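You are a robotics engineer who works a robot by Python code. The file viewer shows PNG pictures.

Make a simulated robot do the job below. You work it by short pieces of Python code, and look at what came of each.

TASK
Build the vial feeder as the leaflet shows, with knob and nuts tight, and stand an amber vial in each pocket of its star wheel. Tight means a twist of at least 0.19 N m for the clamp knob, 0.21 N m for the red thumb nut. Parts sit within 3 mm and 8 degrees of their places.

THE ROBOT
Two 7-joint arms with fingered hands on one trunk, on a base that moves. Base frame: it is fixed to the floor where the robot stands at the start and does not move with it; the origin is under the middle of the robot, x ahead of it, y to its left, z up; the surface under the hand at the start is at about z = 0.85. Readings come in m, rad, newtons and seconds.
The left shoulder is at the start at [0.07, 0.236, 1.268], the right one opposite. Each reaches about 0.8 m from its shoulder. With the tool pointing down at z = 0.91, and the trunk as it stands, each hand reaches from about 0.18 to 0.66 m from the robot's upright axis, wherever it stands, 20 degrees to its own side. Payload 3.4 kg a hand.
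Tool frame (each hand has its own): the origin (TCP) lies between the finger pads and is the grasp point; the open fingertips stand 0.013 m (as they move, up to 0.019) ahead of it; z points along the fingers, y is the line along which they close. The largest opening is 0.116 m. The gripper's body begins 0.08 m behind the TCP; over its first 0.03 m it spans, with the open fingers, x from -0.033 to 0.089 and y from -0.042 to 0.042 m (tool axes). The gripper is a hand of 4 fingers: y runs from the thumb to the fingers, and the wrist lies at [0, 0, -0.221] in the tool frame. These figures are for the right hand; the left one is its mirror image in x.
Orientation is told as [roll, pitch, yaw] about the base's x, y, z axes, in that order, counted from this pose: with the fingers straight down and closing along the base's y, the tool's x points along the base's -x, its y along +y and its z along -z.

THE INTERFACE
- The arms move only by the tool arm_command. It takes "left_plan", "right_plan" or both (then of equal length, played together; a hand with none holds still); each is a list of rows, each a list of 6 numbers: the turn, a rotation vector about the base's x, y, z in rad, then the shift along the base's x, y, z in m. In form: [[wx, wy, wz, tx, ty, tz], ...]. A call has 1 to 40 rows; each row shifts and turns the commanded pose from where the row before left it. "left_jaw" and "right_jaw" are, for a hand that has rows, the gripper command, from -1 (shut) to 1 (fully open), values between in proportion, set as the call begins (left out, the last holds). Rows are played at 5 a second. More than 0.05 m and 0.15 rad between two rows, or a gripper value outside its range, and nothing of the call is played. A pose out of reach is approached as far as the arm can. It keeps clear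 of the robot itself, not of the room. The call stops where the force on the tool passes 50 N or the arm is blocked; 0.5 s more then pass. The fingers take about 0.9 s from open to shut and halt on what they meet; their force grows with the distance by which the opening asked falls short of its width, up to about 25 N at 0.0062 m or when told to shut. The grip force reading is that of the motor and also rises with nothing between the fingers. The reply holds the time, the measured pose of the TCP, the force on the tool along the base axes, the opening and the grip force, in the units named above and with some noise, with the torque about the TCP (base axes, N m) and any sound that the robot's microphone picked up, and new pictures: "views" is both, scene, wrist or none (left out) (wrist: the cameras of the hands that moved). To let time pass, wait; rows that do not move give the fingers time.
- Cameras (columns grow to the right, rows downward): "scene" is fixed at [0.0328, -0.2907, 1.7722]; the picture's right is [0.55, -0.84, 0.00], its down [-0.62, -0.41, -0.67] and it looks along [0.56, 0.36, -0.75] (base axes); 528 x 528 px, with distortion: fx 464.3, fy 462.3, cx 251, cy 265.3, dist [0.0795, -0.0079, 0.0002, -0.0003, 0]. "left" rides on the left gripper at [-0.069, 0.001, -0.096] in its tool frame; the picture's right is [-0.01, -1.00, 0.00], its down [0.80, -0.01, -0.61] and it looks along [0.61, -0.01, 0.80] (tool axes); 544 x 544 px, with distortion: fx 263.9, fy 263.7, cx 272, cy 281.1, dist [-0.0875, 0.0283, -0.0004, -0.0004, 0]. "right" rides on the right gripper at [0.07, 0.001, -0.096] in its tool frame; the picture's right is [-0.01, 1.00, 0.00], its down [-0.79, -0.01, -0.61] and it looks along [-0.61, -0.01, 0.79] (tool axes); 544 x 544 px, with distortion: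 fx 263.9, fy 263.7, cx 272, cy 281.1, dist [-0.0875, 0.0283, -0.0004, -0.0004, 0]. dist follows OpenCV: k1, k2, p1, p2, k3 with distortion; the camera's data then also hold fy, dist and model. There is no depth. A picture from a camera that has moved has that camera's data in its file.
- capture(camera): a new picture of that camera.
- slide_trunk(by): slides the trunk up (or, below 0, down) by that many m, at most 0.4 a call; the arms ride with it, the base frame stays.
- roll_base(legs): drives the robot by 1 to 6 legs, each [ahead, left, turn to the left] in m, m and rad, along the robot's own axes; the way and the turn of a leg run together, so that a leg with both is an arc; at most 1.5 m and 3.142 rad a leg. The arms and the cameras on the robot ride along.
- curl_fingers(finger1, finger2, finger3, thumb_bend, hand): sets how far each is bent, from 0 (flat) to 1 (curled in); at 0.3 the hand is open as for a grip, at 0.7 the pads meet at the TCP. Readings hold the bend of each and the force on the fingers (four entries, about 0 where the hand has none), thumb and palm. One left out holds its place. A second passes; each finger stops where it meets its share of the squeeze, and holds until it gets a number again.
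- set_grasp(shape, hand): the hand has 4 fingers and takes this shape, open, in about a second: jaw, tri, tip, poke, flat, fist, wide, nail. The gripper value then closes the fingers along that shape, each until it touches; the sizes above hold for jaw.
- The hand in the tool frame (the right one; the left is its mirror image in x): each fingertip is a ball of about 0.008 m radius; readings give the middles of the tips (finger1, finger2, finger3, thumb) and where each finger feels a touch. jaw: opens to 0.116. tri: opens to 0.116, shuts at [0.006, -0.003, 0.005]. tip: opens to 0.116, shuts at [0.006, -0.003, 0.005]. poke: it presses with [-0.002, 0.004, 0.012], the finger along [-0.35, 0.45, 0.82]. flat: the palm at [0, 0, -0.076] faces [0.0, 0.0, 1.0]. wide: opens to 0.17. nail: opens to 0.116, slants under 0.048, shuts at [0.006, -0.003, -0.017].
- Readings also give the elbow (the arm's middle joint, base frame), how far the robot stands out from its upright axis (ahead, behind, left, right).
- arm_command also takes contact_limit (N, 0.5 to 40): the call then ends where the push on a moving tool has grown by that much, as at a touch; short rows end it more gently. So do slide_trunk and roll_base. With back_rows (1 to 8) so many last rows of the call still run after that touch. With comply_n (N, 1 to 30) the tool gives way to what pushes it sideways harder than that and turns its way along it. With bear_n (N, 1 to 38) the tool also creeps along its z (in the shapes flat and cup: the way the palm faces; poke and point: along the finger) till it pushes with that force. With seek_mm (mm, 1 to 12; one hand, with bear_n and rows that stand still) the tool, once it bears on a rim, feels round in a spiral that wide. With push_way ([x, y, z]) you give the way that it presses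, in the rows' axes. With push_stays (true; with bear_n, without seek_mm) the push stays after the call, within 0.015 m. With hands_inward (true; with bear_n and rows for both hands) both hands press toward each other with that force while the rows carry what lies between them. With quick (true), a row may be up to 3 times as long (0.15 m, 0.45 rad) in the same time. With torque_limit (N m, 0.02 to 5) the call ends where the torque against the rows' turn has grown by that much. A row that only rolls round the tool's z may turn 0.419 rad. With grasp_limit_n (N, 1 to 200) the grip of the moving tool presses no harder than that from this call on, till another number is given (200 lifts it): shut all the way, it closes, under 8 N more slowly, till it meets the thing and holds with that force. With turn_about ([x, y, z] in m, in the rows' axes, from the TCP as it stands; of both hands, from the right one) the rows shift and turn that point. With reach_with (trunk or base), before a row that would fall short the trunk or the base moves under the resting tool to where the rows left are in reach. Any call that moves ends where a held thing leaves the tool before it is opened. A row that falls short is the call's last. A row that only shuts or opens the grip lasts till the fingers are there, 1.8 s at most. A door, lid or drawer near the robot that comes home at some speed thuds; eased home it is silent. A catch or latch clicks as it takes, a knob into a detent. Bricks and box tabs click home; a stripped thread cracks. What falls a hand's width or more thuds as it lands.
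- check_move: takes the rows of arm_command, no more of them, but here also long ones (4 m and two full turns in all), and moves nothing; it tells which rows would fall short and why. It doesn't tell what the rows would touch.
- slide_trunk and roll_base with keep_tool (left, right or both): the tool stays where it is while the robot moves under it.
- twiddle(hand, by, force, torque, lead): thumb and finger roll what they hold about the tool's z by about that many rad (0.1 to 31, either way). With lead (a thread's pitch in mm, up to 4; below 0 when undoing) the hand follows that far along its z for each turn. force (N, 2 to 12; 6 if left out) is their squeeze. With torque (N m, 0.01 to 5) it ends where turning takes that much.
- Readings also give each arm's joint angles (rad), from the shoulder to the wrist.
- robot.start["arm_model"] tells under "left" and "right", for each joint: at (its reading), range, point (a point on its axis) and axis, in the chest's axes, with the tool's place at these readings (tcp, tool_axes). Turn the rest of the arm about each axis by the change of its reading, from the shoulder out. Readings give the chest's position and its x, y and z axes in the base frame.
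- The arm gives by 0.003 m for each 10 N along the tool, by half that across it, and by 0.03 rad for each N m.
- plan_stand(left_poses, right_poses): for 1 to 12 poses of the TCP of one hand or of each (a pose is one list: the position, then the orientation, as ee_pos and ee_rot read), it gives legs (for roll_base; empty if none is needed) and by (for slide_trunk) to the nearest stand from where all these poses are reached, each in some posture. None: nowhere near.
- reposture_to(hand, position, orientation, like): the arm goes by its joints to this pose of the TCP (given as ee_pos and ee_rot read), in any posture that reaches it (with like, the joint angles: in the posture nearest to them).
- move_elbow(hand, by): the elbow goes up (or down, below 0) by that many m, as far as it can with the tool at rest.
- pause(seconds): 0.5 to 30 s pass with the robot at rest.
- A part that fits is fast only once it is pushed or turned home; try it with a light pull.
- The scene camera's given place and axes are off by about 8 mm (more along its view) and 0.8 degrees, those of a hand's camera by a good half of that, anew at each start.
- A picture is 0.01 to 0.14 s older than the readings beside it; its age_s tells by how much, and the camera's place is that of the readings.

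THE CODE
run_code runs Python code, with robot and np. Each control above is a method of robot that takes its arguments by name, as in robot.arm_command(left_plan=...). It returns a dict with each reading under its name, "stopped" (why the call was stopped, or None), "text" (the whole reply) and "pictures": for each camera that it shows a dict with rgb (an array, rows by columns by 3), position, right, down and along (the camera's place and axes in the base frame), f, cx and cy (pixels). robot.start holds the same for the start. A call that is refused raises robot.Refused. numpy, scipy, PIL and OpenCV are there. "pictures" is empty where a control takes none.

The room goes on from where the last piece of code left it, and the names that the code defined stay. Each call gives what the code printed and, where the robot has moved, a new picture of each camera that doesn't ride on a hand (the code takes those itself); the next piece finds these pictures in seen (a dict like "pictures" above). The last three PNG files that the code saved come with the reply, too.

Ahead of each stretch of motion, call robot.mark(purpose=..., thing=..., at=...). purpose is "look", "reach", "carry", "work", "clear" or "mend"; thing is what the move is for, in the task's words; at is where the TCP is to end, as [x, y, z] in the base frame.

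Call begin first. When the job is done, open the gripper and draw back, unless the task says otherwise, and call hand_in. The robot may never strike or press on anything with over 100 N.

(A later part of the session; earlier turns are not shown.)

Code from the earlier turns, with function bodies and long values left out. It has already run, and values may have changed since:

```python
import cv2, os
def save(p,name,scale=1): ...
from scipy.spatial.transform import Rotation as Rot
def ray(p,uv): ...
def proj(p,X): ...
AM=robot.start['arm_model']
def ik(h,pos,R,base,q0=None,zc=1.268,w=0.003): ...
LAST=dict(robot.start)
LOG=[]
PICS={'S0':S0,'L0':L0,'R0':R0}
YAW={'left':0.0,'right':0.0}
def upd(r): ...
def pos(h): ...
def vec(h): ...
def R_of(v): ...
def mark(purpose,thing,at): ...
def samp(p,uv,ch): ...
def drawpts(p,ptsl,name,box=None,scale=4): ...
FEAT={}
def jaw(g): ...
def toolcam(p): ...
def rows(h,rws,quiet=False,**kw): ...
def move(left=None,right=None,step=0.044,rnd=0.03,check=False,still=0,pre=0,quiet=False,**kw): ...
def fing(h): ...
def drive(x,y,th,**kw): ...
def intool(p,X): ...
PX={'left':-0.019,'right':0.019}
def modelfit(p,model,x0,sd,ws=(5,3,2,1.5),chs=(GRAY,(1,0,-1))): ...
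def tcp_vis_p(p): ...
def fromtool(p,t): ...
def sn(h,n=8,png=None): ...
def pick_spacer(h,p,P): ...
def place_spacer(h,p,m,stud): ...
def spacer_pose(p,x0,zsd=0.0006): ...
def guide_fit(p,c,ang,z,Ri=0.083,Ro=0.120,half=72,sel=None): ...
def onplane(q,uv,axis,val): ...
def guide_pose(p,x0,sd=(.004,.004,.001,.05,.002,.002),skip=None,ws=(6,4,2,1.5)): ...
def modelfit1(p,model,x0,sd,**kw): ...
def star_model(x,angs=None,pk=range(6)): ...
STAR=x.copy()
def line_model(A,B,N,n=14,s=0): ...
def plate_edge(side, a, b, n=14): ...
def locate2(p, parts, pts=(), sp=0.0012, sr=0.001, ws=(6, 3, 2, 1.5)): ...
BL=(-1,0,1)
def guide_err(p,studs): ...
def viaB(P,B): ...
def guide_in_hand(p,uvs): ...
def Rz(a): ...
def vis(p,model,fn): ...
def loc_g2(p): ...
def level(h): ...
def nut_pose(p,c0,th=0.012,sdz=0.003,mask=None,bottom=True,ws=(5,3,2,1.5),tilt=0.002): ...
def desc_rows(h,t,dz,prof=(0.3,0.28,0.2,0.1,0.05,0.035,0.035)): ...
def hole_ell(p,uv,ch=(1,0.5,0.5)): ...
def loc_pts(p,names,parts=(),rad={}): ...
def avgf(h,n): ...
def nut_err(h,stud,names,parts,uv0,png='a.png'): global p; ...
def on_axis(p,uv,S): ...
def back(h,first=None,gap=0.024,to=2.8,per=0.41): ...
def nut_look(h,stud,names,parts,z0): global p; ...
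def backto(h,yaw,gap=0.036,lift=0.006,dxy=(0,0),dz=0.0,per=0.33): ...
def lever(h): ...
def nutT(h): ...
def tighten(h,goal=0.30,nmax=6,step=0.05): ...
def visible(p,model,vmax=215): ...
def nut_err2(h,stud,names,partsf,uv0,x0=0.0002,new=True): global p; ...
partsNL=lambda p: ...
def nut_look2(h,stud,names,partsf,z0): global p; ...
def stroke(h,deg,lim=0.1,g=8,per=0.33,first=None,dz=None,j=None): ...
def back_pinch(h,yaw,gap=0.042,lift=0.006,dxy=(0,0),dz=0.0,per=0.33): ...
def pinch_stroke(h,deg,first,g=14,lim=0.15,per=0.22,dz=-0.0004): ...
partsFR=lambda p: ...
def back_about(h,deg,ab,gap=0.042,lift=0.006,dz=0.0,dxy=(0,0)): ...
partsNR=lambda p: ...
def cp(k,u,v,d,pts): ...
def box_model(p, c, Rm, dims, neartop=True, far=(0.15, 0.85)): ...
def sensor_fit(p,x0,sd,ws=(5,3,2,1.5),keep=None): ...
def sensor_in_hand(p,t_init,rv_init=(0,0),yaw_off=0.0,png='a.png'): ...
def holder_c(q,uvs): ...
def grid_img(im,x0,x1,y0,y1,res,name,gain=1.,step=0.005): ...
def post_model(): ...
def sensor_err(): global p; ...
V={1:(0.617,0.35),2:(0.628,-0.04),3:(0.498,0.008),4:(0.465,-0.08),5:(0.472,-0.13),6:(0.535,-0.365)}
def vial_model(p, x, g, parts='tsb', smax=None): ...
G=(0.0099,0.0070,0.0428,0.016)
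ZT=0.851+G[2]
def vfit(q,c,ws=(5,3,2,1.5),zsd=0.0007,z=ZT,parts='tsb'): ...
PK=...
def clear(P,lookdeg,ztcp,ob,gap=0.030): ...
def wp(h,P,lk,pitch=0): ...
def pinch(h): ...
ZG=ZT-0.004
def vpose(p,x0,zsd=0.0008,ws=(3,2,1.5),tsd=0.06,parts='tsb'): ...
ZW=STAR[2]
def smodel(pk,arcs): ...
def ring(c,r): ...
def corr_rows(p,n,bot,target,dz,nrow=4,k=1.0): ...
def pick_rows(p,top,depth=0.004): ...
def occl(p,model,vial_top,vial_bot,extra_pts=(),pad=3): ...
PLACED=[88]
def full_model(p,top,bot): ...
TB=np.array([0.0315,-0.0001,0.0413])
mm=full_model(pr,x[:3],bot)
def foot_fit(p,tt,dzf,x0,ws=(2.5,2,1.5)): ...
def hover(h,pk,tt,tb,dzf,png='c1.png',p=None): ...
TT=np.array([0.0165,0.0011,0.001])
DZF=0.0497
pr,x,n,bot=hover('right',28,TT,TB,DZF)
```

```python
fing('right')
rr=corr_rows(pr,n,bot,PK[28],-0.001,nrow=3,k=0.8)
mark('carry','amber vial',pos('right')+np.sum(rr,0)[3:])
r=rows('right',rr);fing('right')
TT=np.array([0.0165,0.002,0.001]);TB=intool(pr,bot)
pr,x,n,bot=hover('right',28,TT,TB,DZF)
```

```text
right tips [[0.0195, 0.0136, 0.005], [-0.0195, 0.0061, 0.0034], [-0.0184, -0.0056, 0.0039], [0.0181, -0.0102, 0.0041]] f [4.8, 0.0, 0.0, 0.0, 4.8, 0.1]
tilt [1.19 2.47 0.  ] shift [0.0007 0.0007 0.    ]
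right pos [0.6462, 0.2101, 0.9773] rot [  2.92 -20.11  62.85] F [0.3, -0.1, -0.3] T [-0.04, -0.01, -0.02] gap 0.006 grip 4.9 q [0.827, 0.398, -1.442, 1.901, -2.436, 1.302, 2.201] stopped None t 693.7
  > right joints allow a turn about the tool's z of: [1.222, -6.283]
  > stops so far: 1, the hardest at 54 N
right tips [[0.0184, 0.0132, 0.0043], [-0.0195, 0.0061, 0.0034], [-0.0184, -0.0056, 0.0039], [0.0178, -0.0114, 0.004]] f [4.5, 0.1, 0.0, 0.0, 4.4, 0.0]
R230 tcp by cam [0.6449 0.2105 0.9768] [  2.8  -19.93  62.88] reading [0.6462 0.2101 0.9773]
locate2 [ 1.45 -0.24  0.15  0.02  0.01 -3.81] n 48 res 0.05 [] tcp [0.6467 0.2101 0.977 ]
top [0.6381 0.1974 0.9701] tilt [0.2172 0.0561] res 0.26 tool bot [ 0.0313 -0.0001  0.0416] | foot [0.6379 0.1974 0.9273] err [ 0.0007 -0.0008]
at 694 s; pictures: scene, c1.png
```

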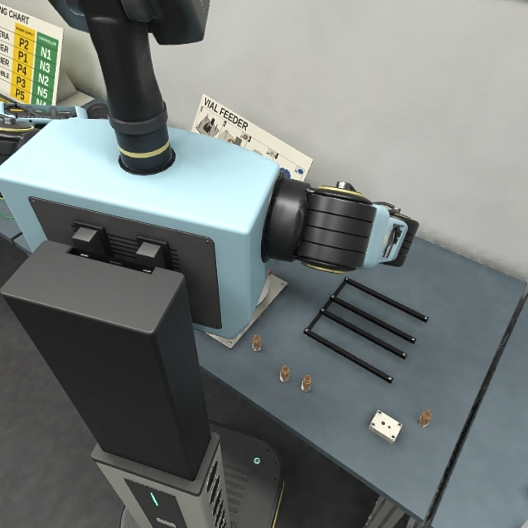

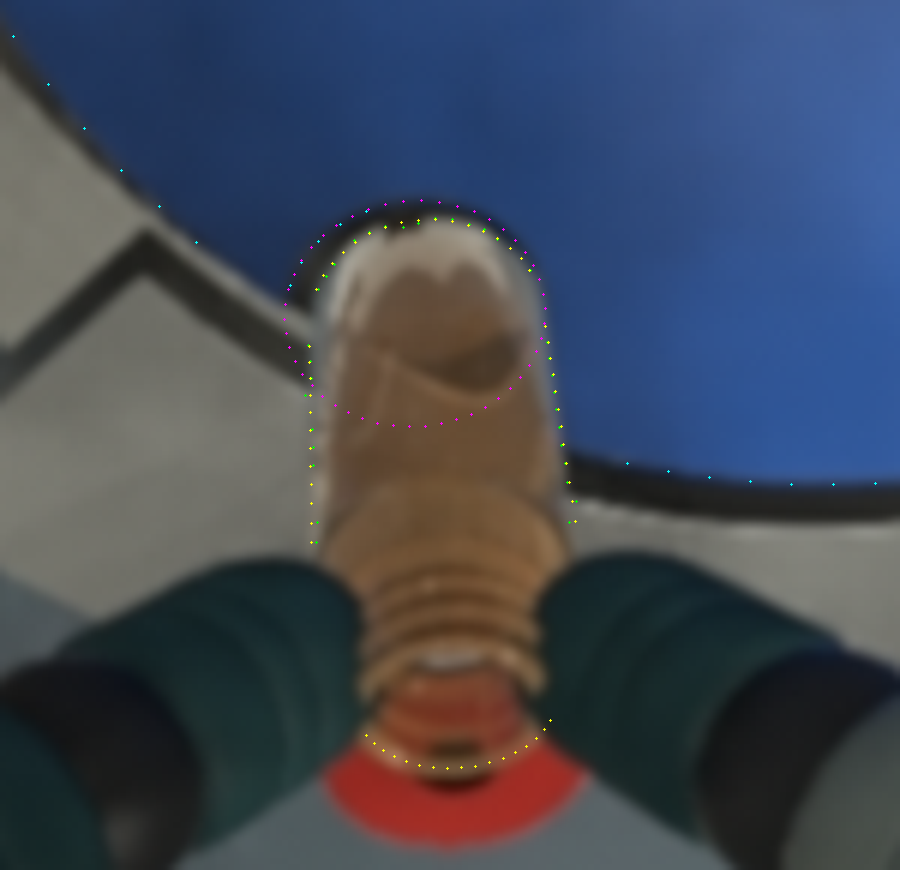

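```python
def insert(h,d,dz,lim=1.5):
    mark('carry','amber vial',pos(h)+[d[0],d[1],-dz])
    rest=dz-0.0005-0.003
    r=rows(h,[[d[0],d[1],-0.0005],[0,0,-0.003]]+[[0,0,-(rest-0.002)/4]]*4+[[0,0,-0.002]]*2+[[0,0,-0.0005],[0,0,0]],contact_limit=lim);fing(h);return r
z0=pos('right')[2]
r=insert('right',(0.0006,-0.0007),0.0228);print('went down',z0-pos('right')[2])
pr=sn('right',8);drawpts(pr,[proj(pr,ring([*PK[28],ZW],0.011))],'c1.png',(200,120,350,265),6)
```

```text
right pos [0.6475, 0.2097, 0.9529] rot [  2.98 -20.    62.85] F [0.4, -0.8, -0.2] T [0.04, -0.01, 0.01] gap 0.0059 grip 5.0 q [0.796, 0.393, -1.461, 1.848, -2.468, 1.25, 2.183] stopped stopped in row 10 (right hand): the force on the tool changed by as much as was asked; the commanded pose now lies on the row's line, as far along as the tool got t 696.1
  > right joints allow a turn about the tool's z of: [1.222, -6.283]
  > stops so far: 1, the hardest at 54 N
  > stopped in row 10 (right hand): the force on the tool changed by as much as was asked; the commanded pose now lies on the row's line, as far along as the tool got
right tips [[0.0184, 0.0132, 0.0043], [-0.0195, 0.0061, 0.0034], [-0.0184, -0.0056, 0.0039], [0.0178, -0.0114, 0.004]] f [4.6, 0.0, 0.0, 0.0, 4.4, 0.0]
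went down 0.024399999999999977
R231 tcp by cam [0.6475 0.2096 0.9543] [  2.98 -19.95  62.76] reading [0.6475 0.2097 0.9529]
at 696 s; pictures: scene, c1.png
```

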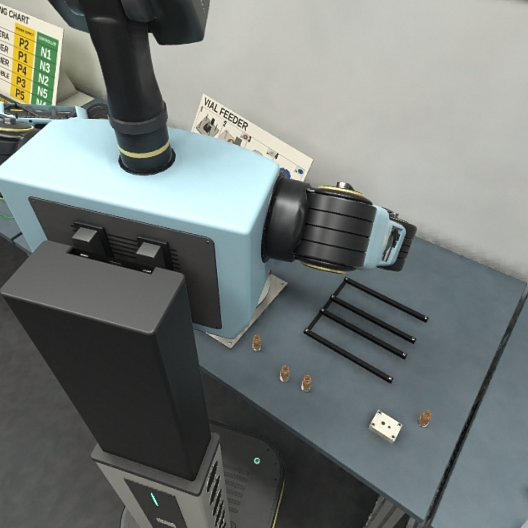

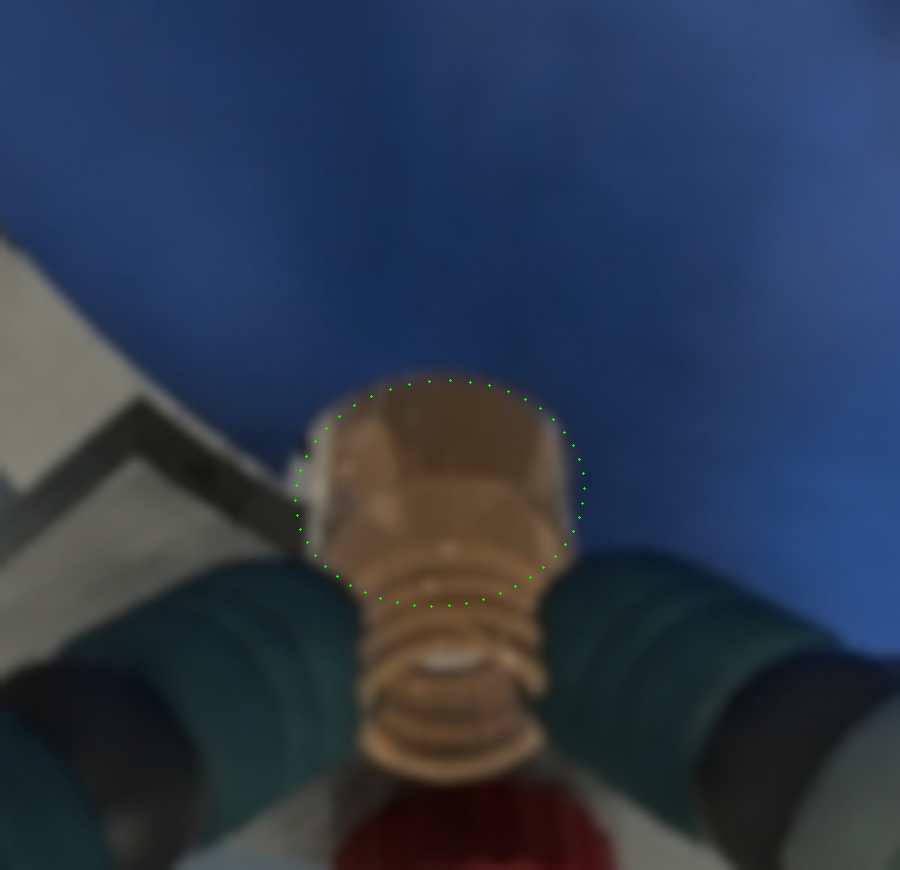

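```python
PLACED=[88,28]
V.update({3:(0.4995,0.0108),4:(0.4675,-0.082),5:(0.473,-0.132),6:(0.537,-0.361)})
def chk(h,wps):
    Vv=[vec(h)]+[np.array(list(w)+[0,0])[:6] for w in wps];rws=[]
    for a,b in zip(Vv[:-1],Vv[1:]):
        k=max(1,int(np.ceil(abs(b[3]-a[3])/45)))
        for i in range(k):
            u=a+(b-a)*i/k;v=a+(b-a)*(i+1)/k
            rws.append([float(x) for x in np.r_[Rot.from_matrix(R_of(v)@R_of(u).T).as_rotvec(),v[:3]-u[:3]]])
    print(len(rws),robot.check_move(**{h+'_plan':rws})['text'].split('\nright fingertips')[0].split('\nleft fingertips')[0])
P=pinch('right');up=wp('right',[P[0],P[1],1.0],64,20)
for i,pk,lk,lk2,pt in [(3,148,110,120,20),(4,208,208,215,20),(5,268,250,260,0),(6,328,287,300,20)]:
    print('V',i)
    chk('right',[up,wp('right',[0.62,0.05,1.0],(64+lk)/2,pt),wp('right',[max(V[i][0],0.56),V[i][1],0.94],lk,pt),wp('right',[*V[i],0.92],lk,pt),wp('right',[*V[i],ZG],lk,pt),wp('right',[*V[i],0.93],lk,pt),wp('right',[0.55,0.0,0.99],lk2,pt),wp('right',[*PK[pk],0.99],lk2,pt),wp('right',[*PK[pk],0.945],lk2,pt)])
```

```text
V 3
9 right hand would fall short: row 7 (row 7: joint 4 at its end (1 is at the shoulder); short by 0.011 m and 0.017 rad; another posture of the arm reaches the last pose; with reach_with the robot looks for a place from which the rows are in reach)
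V 4
11 every row is in reach
V 5
13 right hand would fall short: row 7, 8, 9, 10, 11, 12 (row 7: joint 4 at its end (1 is at the shoulder); short by 0.073 m and 0.541 rad; another posture of the arm reaches the last pose; with reach_with the robot looks for a place from which the rows are in reach)
V 6
13 right hand would fall short: row 11, 12, 13 (row 11: joint 4, 5 at its end (1 is at the shoulder); short by 0.291 m and 0.192 rad; another posture of the arm reaches the last pose; with reach_with the robot looks for a place from which the rows are in reach)
at 696 s; pictures: scene
```

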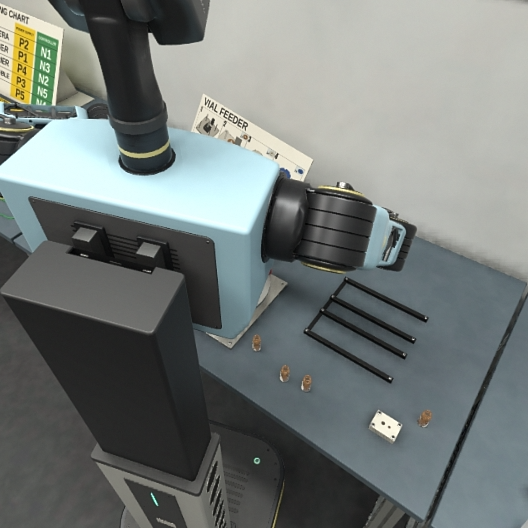

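```python
lastb=None
for r in LOG:
    b=r.get('robot x, y, heading')
    if b is not None and (lastb is None or np.abs(np.array(b)-lastb).max()>0.01): print(b,r['clock']);lastb=np.array(b)
lo,hi=np.array(AM['right']['range']).T
def sim(base,seq,zc=1.3654):
    q=np.array(LAST['right_joint angles']);out=[];prev=None
    for name,w in seq:
        w=np.array(w)
        for u in ([1.] if prev is None else [0.34,0.67,1.]):
            v=w if prev is None else prev+(w-prev)*u
            q,e,el=ik('right',v[:3],R_of(v),base,q0=q,zc=zc,w=0.003)
        prev=w;mg=np.minimum(q-lo,hi-q);out.append('%s e%.0f m%.2f(j%d)'%(name,e*1000,mg.min(),mg.argmin()+1))
    return out
def cyc(i,pk,lk,lk2,pt): return [('V%d up'%i,wp('right',[*V[i],0.98],lk,pt)),('V%d'%i,wp('right',[*V[i],ZG],lk,pt)),('up',wp('right',[*V[i],0.99],lk,pt)),('P%d up'%pk,wp('right',[*PK[pk],0.99],lk2,pt)),('P',wp('right',[*PK[pk],0.945],lk2,pt))]
seq=[('now',list(vec('right')))]+cyc(3,148,115,120,20)+cyc(4,208,208,215,20)+cyc(5,268,240,250,10)+cyc(6,328,270,290,20)
for base in [(0.19,0.10,0),(0.20,0.06,0.1),(0.20,0.03,0.275),(0.16,0.02,0.275)]:
    print(base,sim(base,seq))
```

```text
[0.0005, -0.0002, -0.004] 7.0
[0.2398, 0.1978, 0.005] 9.8
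[0.2913, 0.0219, 0.259] 55.9
[0.1923, 0.104, -0.005] 184.8
[0.3, 0.063, 0.272] 279.6
(0.19, 0.1, 0) ['now e0 m0.48(j2)', 'V3 up e0 m0.37(j4)', 'V3 e0 m0.60(j4)', 'up e0 m0.35(j4)', 'P148 up e0 m0.55(j2)', 'P e0 m0.54(j2)', 'V4 up e0 m0.34(j4)', 'V4 e0 m0.58(j4)', 'up e0 m0.32(j4)', 'P208 up e0 m0.35(j6)', 'P e0 m0.43(j6)', 'V5 up e0 m0.16(j4)', 'V5 e0 m0.41(j4)', 'up e0 m0.14(j4)', 'P268 up e0 m0.47(j6)', 'P e0 m0.55(j6)', 'V6 up e0 m0.51(j7)', 'V6 e0 m0.52(j3)', 'up e0 m0.49(j7)', 'P328 up e0 m0.36(j2)', 'P e0 m0.32(j2)']
(0.2, 0.06, 0.1) ['now e0 m0.49(j2)', 'V3 up e0 m0.30(j4)', 'V3 e0 m0.55(j4)', 'up e0 m0.28(j4)', 'P148 up e0 m0.54(j2)', 'P e0 m0.52(j2)', 'V4 up e0 m0.27(j4)', 'V4 e0 m0.52(j4)', 'up e0 m0.25(j4)', 'P208 up e0 m0.39(j6)', 'P e0 m0.45(j2)', 'V5 up e0 m0.08(j4)', 'V5 e0 m0.33(j4)', 'up e0 m0.05(j4)', 'P268 up e0 m0.48(j6)', 'P e0 m0.56(j6)', 'V6 up e0 m0.35(j4)', 'V6 e0 m0.47(j3)', 'up e0 m0.33(j4)', 'P328 up e0 m0.35(j6)', 'P e0 m0.33(j2)']
(0.2, 0.03, 0.275) ['now e0 m0.59(j5)', 'V3 up e0 m0.21(j4)', 'V3 e0 m0.46(j4)', 'up e0 m0.19(j4)', 'P148 up e0 m0.65(j2)', 'P e0 m0.63(j2)', 'V4 up e0 m0.18(j4)', 'V4 e0 m0.43(j4)', 'up e0 m0.16(j4)', 'P208 up e0 m0.42(j6)', 'P e0 m0.49(j6)', 'V5 up e9 m0.02(j4)', 'V5 e0 m0.25(j4)', 'up e14 m0.02(j4)', 'P268 up e0 m0.48(j6)', 'P e0 m0.56(j6)', 'V6 up e0 m0.22(j4)', 'V6 e0 m0.47(j4)', 'up e0 m0.20(j4)', 'P328 up e0 m0.30(j6)', 'P e0 m0.39(j6)']
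(0.16, 0.02, 0.275) ['now e0 m0.56(j2)', 'V3 up e0 m0.35(j4)', 'V3 e0 m0.58(j4)', 'up e0 m0.32(j4)', 'P148 up e0 m0.61(j2)', 'P e0 m0.59(j2)', 'V4 up e0 m0.31(j4)', 'V4 e0 m0.55(j4)', 'up e0 m0.29(j4)', 'P208 up e0 m0.38(j6)', 'P e0 m0.46(j6)', 'V5 up e0 m0.10(j4)', 'V5 e0 m0.35(j4)', 'up e0 m0.08(j4)', 'P268 up e0 m0.46(j6)', 'P e0 m0.54(j6)', 'V6 up e0 m0.33(j4)', 'V6 e0 m0.57(j4)', 'up e0 m0.30(j4)', 'P328 up e0 m0.35(j6)', 'P e0 m0.41(j2)']
at 696 s; pictures: none, as the robot has not moved
```

```python
P=pinch('right');up=wp('right',[P[0]-0.002,P[1]-0.004,1.005],66,20)
mark('clear','amber vial',up[:3])
r=rows('right',[[0,0,0],[0,0,0.0005],[0,0,0.006],[0,0,0.014]],jaw=jaw(0.028),quiet=True);fing('right')
r=move(right=[up],step=0.025)
pr=sn('right',8,'r.png')
```

```text
right tips [[0.0187, 0.0216, 0.0049], [-0.0184, 0.0223, 0.005], [-0.0181, -0.0213, 0.0044], [0.0176, -0.0216, 0.005]] f [0.0, 0.0, 0.1, 0.1, 0.1, 0.0]
right pos [0.6443, 0.2066, 1.0163] rot [  0.06 -20.11  66.29] F [0.0, 0.1, -0.3] T [0.0, -0.02, 0.0] gap 0.027 grip 0.1 q [0.88, 0.401, -1.405, 1.998, -2.403, 1.417, 2.19] stopped None t 699.5
  > right joints allow a turn about the tool's z of: [1.222, -6.283]
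  > stops so far: 1, the hardest at 54 N
R232 tcp by cam [0.647  0.2075 1.0158] [  0.03 -19.92  66.25] reading [0.6443 0.2066 1.0163]
at 700 s; pictures: scene, r.png
```

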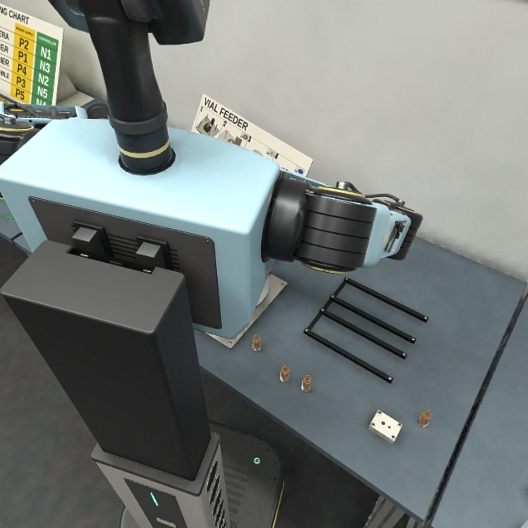

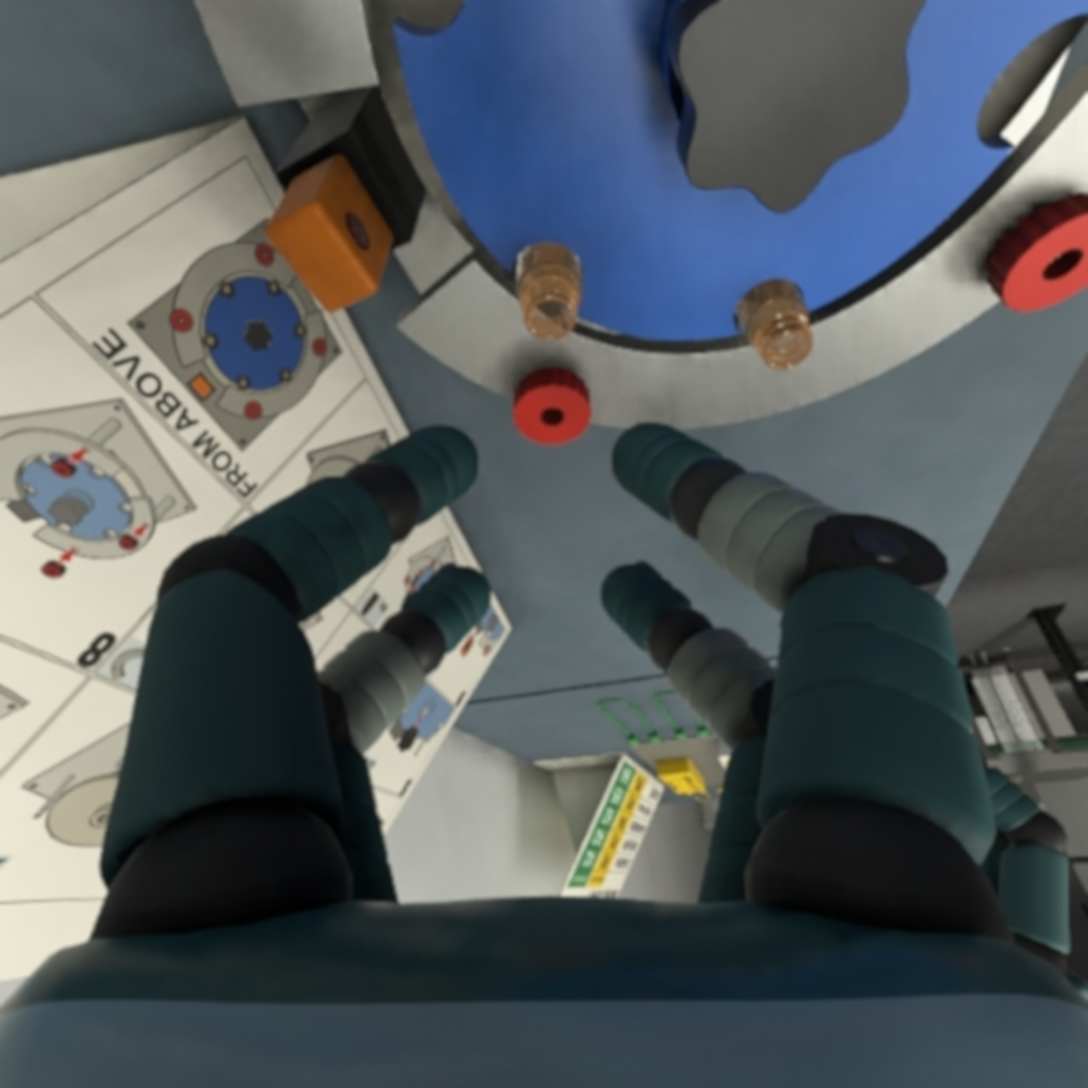

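```python
mark('reach','amber vial',[0.564,0.145,1.016])
r=drive(0.19,0.10,0)
pr=sn('right',8,'r.png');print(YAW)
```

```text
[0.191, 0.1035, 0.007] None [0.426, 0.263, 0.563, 0.374]
  > stops so far: 1, the hardest at 54 N
left pos [0.5413, 0.3858, 1.0301] rot [  -0.23   -0.06 -107.66] F [-0.1, 0.3, -0.5] T [0.0, -0.02, 0.01] gap 0.0271 grip 0.1 q [1.127, 1.351, -1.506, 2.238, 1.264, -1.344, 0.604] stopped None t 701.8
right pos [0.5632, 0.1496, 1.0154] rot [  0.11 -20.    50.71] F [-1.1, 0.1, 0.0] T [0.01, 0.02, 0.02] gap 0.027 grip 0.0 q [0.88, 0.401, -1.405, 1.998, -2.403, 1.417, 2.19] stopped None t 701.8
R233 tcp by cam [0.5627 0.1499 1.016 ] [  0.09 -20.09  50.77] reading [0.5632 0.1496 1.0154]
{'left': np.float64(-107.65876970508168), 'right': np.float64(50.70676486907786)}
at 702 s; pictures: scene, r.png
```

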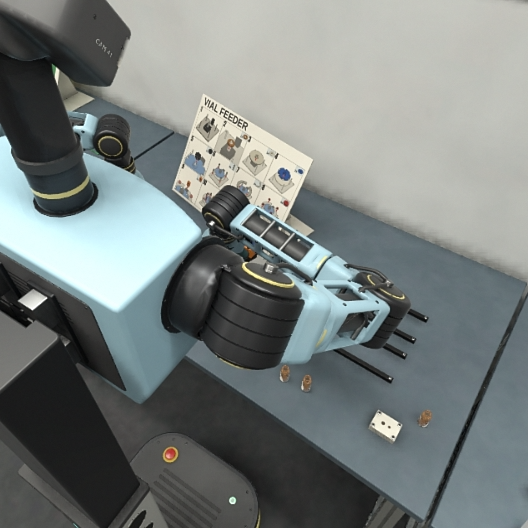

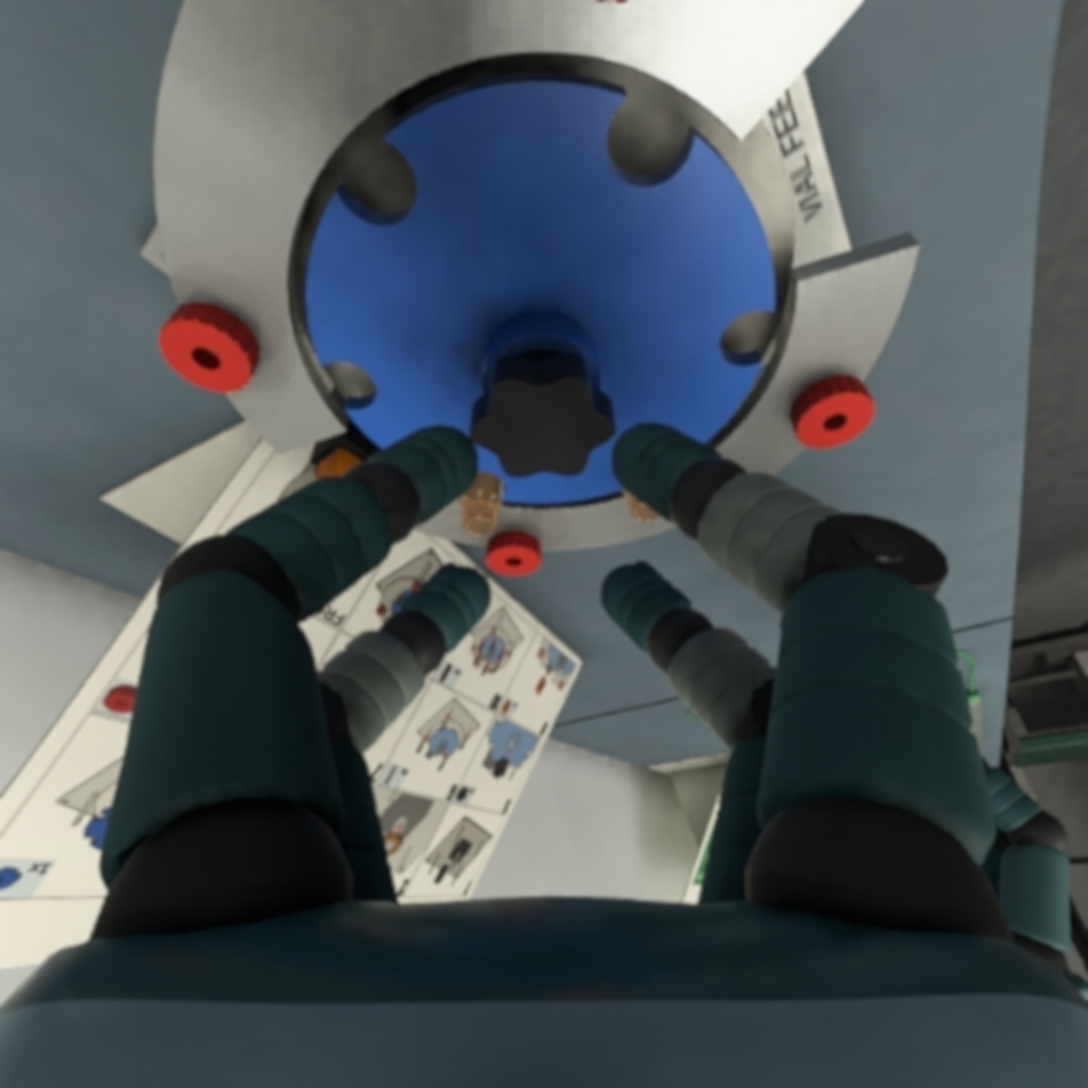

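```python
m=full_model(pr,np.array([0.56,0.15,1.3]),np.array([0.56,0.15,1.31]));E2=loc_pts(pr,[],[(m,BL)])
q=toolcam(PICS['L218'])
def onx(q,uv,x):
    d=ray(q,uv);return q['position']+d*(x-q['position'][0])/d[0]
for uv in [(415,460),(350,492),(290,535),(172,570),(190,700),(200,850)]:
    X=onx(q,(uv[0]/2,uv[1]/2),-0.019);print(np.round(X,4),np.linalg.norm(X-q['position'])/264/2)
def hand_pts(h,w,gap):
    v=np.array(w);R=R_of(v);P=[];sx=np.sign(PX[h])
    for x in (-0.019,0.019):
        for sg in (-1,1):
            ch=np.array([[gap/2+0.008,0.0045,0.008],[gap/2+0.019,-0.009,0.009],[gap/2+0.037,-0.030,0.012],[0.040,-0.07,0.013],[0.03,-0.085,0.013]])
            for a,b in zip(ch[:-1],ch[1:]):
                for u in np.linspace(0,1,5):
                    c=a+(b-a)*u;P.append(np.r_[v[:3]+R@[x,sg*c[0],c[1]],c[2]])
    for x in np.linspace(-0.033,0.095,10):
        for y in np.linspace(-0.042,0.042,6): P.append(np.r_[v[:3]+R@[sx*x,y,-0.08],0.001])
    return np.array(P)
def world_clear(P,vials):
    def cyl(c,r,z0,z1,rin=0):
        d=np.linalg.norm(P[:,:2]-c,axis=1);dr=np.maximum(np.maximum(d-r,rin-d),0);dz=np.maximum(np.maximum(P[:,2]-z1,z0-P[:,2]),0);return (np.hypot(dr,dz)-P[:,3]).min()
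    o={'guide':cyl(STAR[:2],0.120,0.919,0.9275),'knob':cyl(STAR[:2],0.0235,0.92,0.962),'sensor':cyl([0.6874,0.1587],0.016,0.86,0.947),'table':(P[:,2]-P[:,3]-0.866).min()}
    for k in ['stNL','stNR','stFL','stFR']: o[k]=min(cyl(FEAT[k][:2],0.0145,0.92,0.941),cyl(FEAT[k][:2],0.009,0.86,0.92))
    for a in PLACED: o['p%d'%a]=cyl(PK[a],0.01,0.92,0.949)
    for i in vials: o['V%d'%i]=cyl(np.array(V[i]),0.01,0.85,0.895)
    k=min(o,key=o.get);return '%s %d'%(k,round(o[k]*1000))
for i,rest in [(3,[4,5,6]),(4,[5,6]),(5,[6])]:
    print('V',i,' | '.join('%d: %s'%(l,world_clear(hand_pts('right',wp('right',[*V[i],ZG],l,20),0.032),rest)) for l in range(45,300,15)))
PL0=list(PLACED)
for a in [148,208,268,328]:
    print('P',a,' | '.join('%d: %s'%(l,world_clear(hand_pts('right',wp('right',[*PK[a],0.9425],l,20),0.028),[])) for l in range(a-75,a+60,15)));PLACED.append(a)
PLACED=PL0
```

```text
locate2 [ 0.86 -1.05  0.17 -0.06  0.07  0.85] n 72 res 0.07 [] tcp [0.5635 0.1489 1.0162]
[-0.019   0.0232  0.0024] 0.00021361441223175805
[-0.019   0.0329 -0.0107] 0.00019814794266191866
[-0.019   0.0389 -0.0247] 0.00018198574398687505
[-0.019   0.0541 -0.0344] 0.0001843066163630277
[-0.019   0.0382 -0.0584] 0.00014115841197412946
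[-0.019   0.0284 -0.0752] 0.00011810204775719035
V 3 45: guide 2 | 60: guide 11 | 75: guide 6 | 90: guide -2 | 105: guide -10 | 120: guide -10 | 135: guide -10 | 150: guide -12 | 165: guide -12 | 180: guide -12 | 195: guide -7 | 210: guide 2 | 225: stNR 9 | 240: stNR 8 | 255: stNR 6 | 270: stNR 6 | 285: guide -3
V 4 45: V5 10 | 60: table 15 | 75: table 15 | 90: table 15 | 105: table 15 | 120: table 15 | 135: table 15 | 150: V5 8 | 165: V5 2 | 180: V5 0 | 195: V5 2 | 210: V5 9 | 225: V5 1 | 240: V5 -1 | 255: V5 0 | 270: V5 7 | 285: V5 6
V 5 45: table 15 | 60: table 15 | 75: table 15 | 90: table 15 | 105: table 15 | 120: table 15 | 135: table 15 | 150: table 15 | 165: table 15 | 180: table 15 | 195: table 15 | 210: table 15 | 225: table 15 | 240: table 15 | 255: table 15 | 270: table 15 | 285: table 15
P 148 73: knob -4 | 88: knob -1 | 103: guide 7 | 118: stNL 6 | 133: stNL 6 | 148: stNL 6 | 163: stNL 5 | 178: stNL 0 | 193: stNL -2
P 208 133: knob -4 | 148: stNR -3 | 163: stNR -3 | 178: stNR 0 | 193: stNR 4 | 208: stNR 6 | 223: stNR 6 | 238: stNR 6 | 253: guide 7
P 268 193: knob -4 | 208: knob -1 | 223: guide 7 | 238: guide 7 | 253: guide 7 | 268: guide 7 | 283: guide 7 | 298: guide 7 | 313: guide 7
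P 328 253: knob -4 | 268: knob -1 | 283: sensor 6 | 298: sensor 5 | 313: stFR 6 | 328: stFR 6 | 343: sensor 5 | 358: stFR 0 | 373: stFR -2
at 702 s; pictures: none, as the robot has not moved
```

```python
def approach(i,lk,via,pt=20,step=0.03):
    Rw=via+[wp('right',[*V[i],0.955],lk,pt),wp('right',[*V[i],ZG+0.016],lk,pt)]
    mark('reach','amber vial',Rw[-1][:3])
    r=move(right=Rw,step=step,rnd=0.02,right_jaw=jaw(0.032),still=1)
    p=sn('right',8)
    return p
def see_vial(p,c,png='c2.png',zsd=0.0015,ws=(6,4,3,2,1.5),z=ZT):
    # coarse search on the amber colour first
    best=None
    for dx in np.arange(-0.008,0.0081,0.001):
        for dy in np.arange(-0.008,0.0081,0.001):
            pts=np.vstack([ring([c[0]+dx,c[1]+dy,z-0.002],0.006),ring([c[0]+dx,c[1]+dy,z-0.012],0.008)])
            s=samp(p,proj(p,pts),(1,0,-1)).mean()
            if best is None or s>best[0]: best=(s,(c[0]+dx,c[1]+dy))
    x,E,e,M=vfit(p,best[1],ws=ws,zsd=zsd,z=z);h=p['h']
    print('vial',x,'res %.2f'%e,'rel pinch',x-fromtool(p,[PX[h],0,0.0042]))
    drawpts(p,[E,M],png,(200,120,350,265),6);return x
pr=approach(3,62,[wp('right',[0.505,0.035,0.992],60,20)])
x2=see_vial(pr,V[3]);save(pr,'r.png',2)
```

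```text
right pos [0.5058, 0.0257, 0.9178] rot [  0.11 -20.05  62.05] F [0.4, 0.6, -0.8] T [0.03, 0.0, -0.01] gap 0.0317 grip 0.1 q [0.674, 0.878, -1.531, 2.138, -2.524, 1.014, 1.881] stopped None t 704.1
  > right joints allow a turn about the tool's z of: [1.92, -5.76]
  > stops so far: 1, the hardest at 54 N
R234 tcp by cam [0.5062 0.0248 0.9162] [  0.21 -20.13  62.02] reading [0.5058 0.0257 0.9178]
vial [0.4993 0.0116 0.8943] res 0.09 rel pinch [ 0.0008  0.0013 -0.0114]
at 704 s; pictures: scene, c2.png, r.png
```

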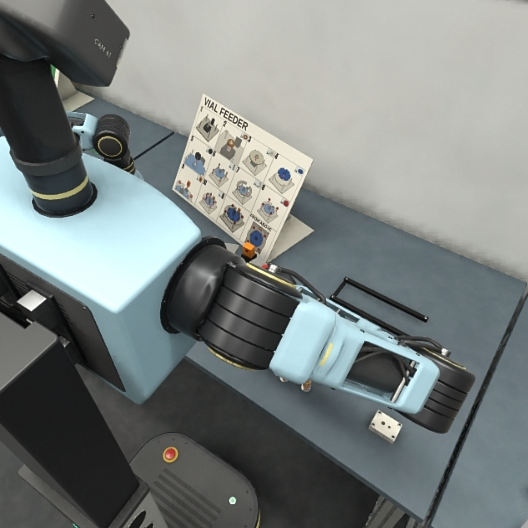

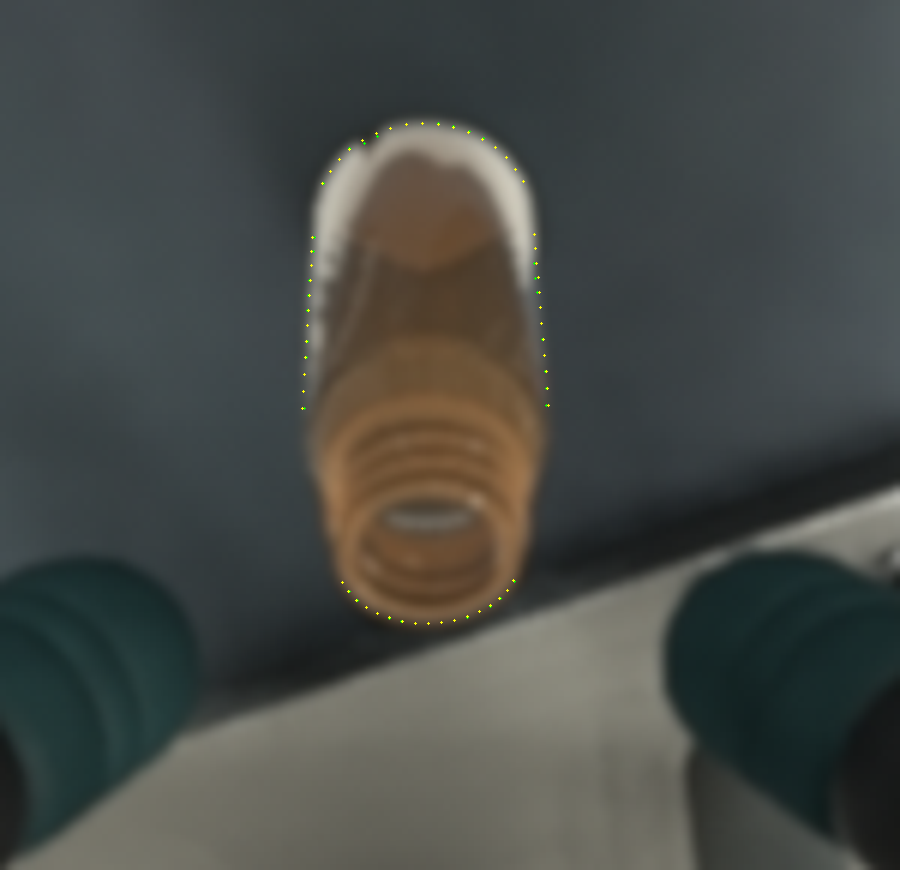

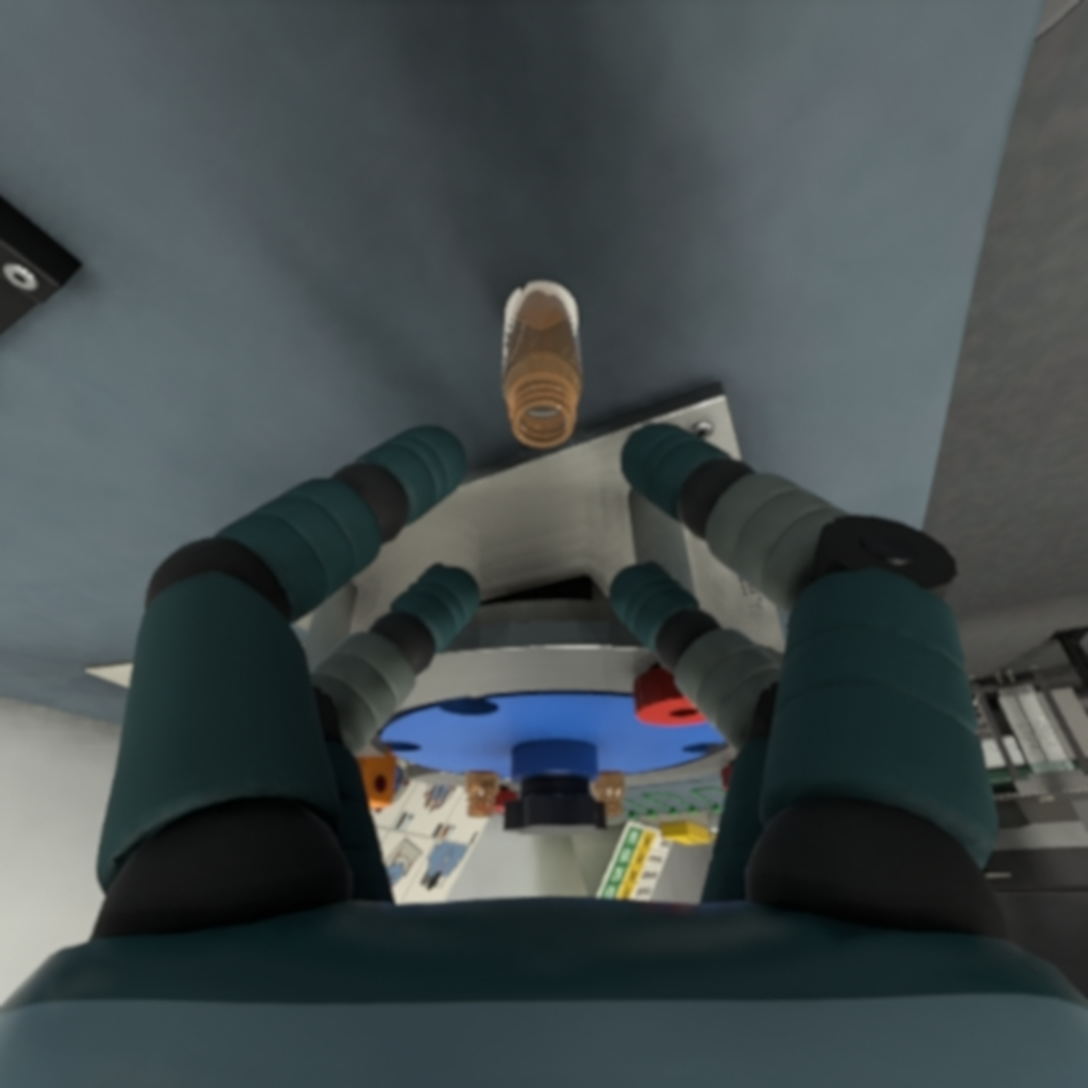

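```python
PIN=np.array([0.0184,0.0005,0.0044])
def down_to(p,top,k=0.8,depth=0.0042):
    d=np.array(top)-[0,0,depth]-fromtool(p,PIN);print('pick',np.round(d,4))
    mark('reach','amber vial',pos('right')+d)
    r=rows('right',[[d[0]*l*k,d[1]*l*k,d[2]*v] for l,v in zip((0.8,0.2,0,0),(0.4,0.35,0.18,0.07))],jaw=jaw(0.026))
    p=sn('right',8);c=fromtool(p,PIN)
    x,E,e,M=vfit(p,c,ws=(5,3,2,1.5),zsd=0.001,z=c[2]+depth);d=x-[0,0,depth]-c;print('vial',x,'res %.2f'%e,'left to go',d)
    drawpts(p,[E,M],'c2.png',(200,120,350,265),6);return p,x,d
pr,x2,d=down_to(pr,x2)
```

```text
pick [ 0.0009  0.0005 -0.0156]
right pos [0.506, 0.026, 0.9025] rot [  0.11 -20.05  62.05] F [0.1, 0.3, 0.1] T [0.01, 0.02, 0.03] gap 0.0257 grip 0.1 q [0.653, 0.857, -1.536, 2.087, -2.541, 0.981, 1.871] stopped None t 705.2
  > right joints allow a turn about the tool's z of: [1.92, -5.76]
  > stops so far: 1, the hardest at 54 N
R235 tcp by cam [0.5087 0.025  0.9013] [  0.09 -20.2   62.05] reading [0.506  0.026  0.9025]
vial [0.5007 0.0114 0.8934] res 0.09 left to go [-0.0002  0.0001 -0.0016]
at 705 s; pictures: scene, c2.png
```

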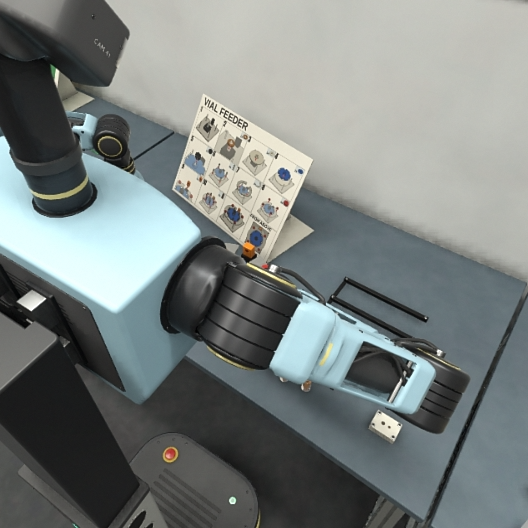

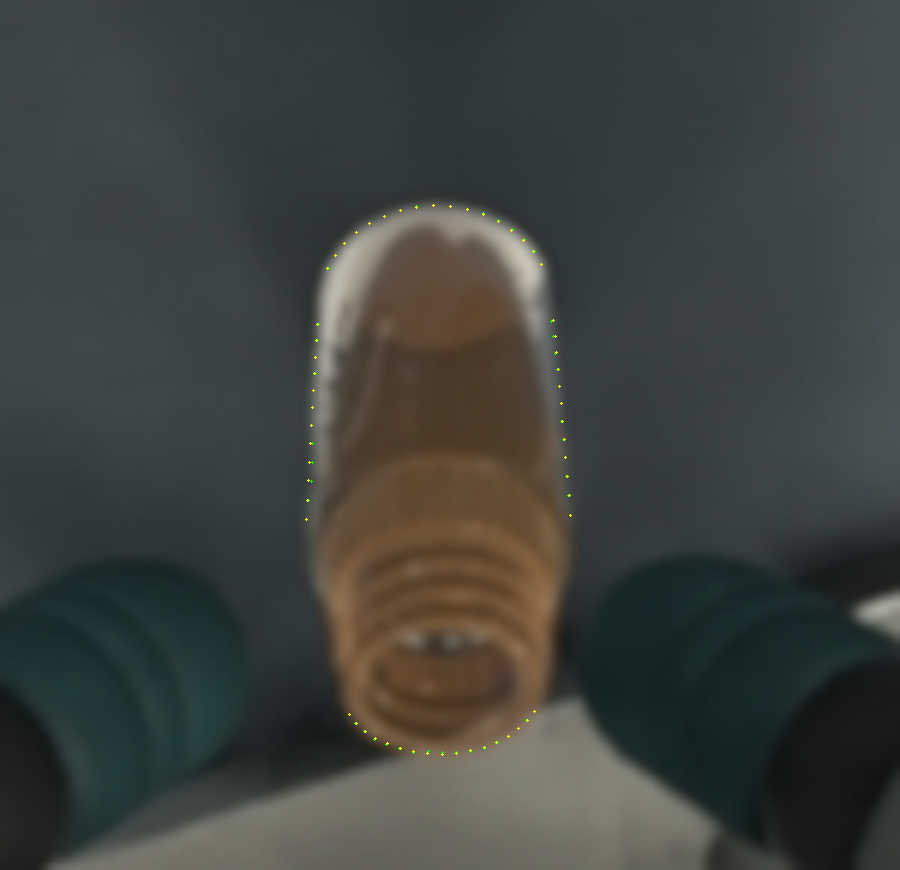

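```python
fing('right')
r=robot.capture(camera='right');print(r['right_fingertips'],r['right_finger forces'],r['right_finger_gap'],r['clock']);upd(r)
pr=sn('right',8,'r.png')
```

```text
right tips [[0.0191, 0.02, 0.0046], [-0.019, 0.0199, 0.004], [-0.0189, -0.0196, 0.0041], [0.0183, -0.021, 0.0046]] f [0.1, 0.0, 0.0, 0.0, 0.0, 0.0]
Traceback (most recent call last):
  File "code238", line 2, in <module>
    r=robot.capture(camera='right');print(r['right_fingertips'],r['right_finger forces'],r['right_finger_gap'],r['clock']);upd(r)
                                          ~^^^^^^^^^^^^^^^^^^^^
KeyError: 'right_fingertips'
at 705 s; pictures: none, as the robot has not moved
```

```python
pr=sn('right',8,'r.png');print(LAST['text'])
```

```text
R236 tcp by cam [0.5087 0.025  0.9013] [  0.09 -20.2   62.05] reading [0.506  0.026  0.9025]
clock: 705.2
left_ee_pos: [0.5411, 0.3855, 1.0302]
left_ee_rot: [-0.004, -0.001, -1.879]
left_ft_force: [0.4, 0.1, 0.8]
left_ft_torque: [0.01, 0.0, 0.02]
left_finger_gap: 0.0271
left_grip_force: 0.1
left_shape: tip
left_bend: [0.6, 0.61, 0.61, 0.6]
left_finger forces: [0.0, 0.0, 0.0, 0.0, 0.1, 0.1]
left_fingertips: [[-0.0193, 0.0219, 0.0048], [0.0193, 0.0219, 0.0043], [0.0191, -0.0226, 0.0052], [-0.019, -0.0215, 0.0051]]
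left_joint angles: [1.126, 1.349, -1.508, 2.234, 1.262, -1.344, 0.602]
left_elbow: [0.3384, 0.6019, 1.3272]
right_ee_pos: [0.506, 0.026, 0.9025]
right_ee_rot: [0.002, -0.35, 1.083]
right_ft_force: [0.1, 0.3, 0.1]
right_ft_torque: [0.01, 0.02, 0.03]
right_finger_gap: 0.0257
right_grip_force: 0.1
right_shape: jaw
right_bend: [0.62, 0.62, 0.62, 0.61]
right_finger forces: [0.1, 0.0, 0.0, 0.0, 0.0, 0.0]
right_fingertips: [[0.0191, 0.02, 0.0046], [-0.019, 0.0199, 0.004], [-0.0189, -0.0196, 0.0041], [0.0183, -0.021, 0.0046]]
right_joint angles: [0.653, 0.857, -1.536, 2.087, -2.541, 0.981, 1.871]
right_elbow: [0.3855, -0.3187, 1.2077]
right joints allow a turn about the tool's z of: [1.92, -5.76]
trunk travel left (down, up): [-0.872, 0.068]
robot x, y, heading: [0.191, 0.1035, 0.007]
stands out: [0.416, 0.263, 0.562, 0.485]
chest position: [0.1937, 0.1043, 1.3648]
chest axes: [[1.0, 0.0062, -0.0018], [-0.0062, 1.0, -0.0005], [0.0018, 0.0005, 1.0]]
stops so far: 1, the hardest at 54 N
at 705 s; pictures: r.png
```

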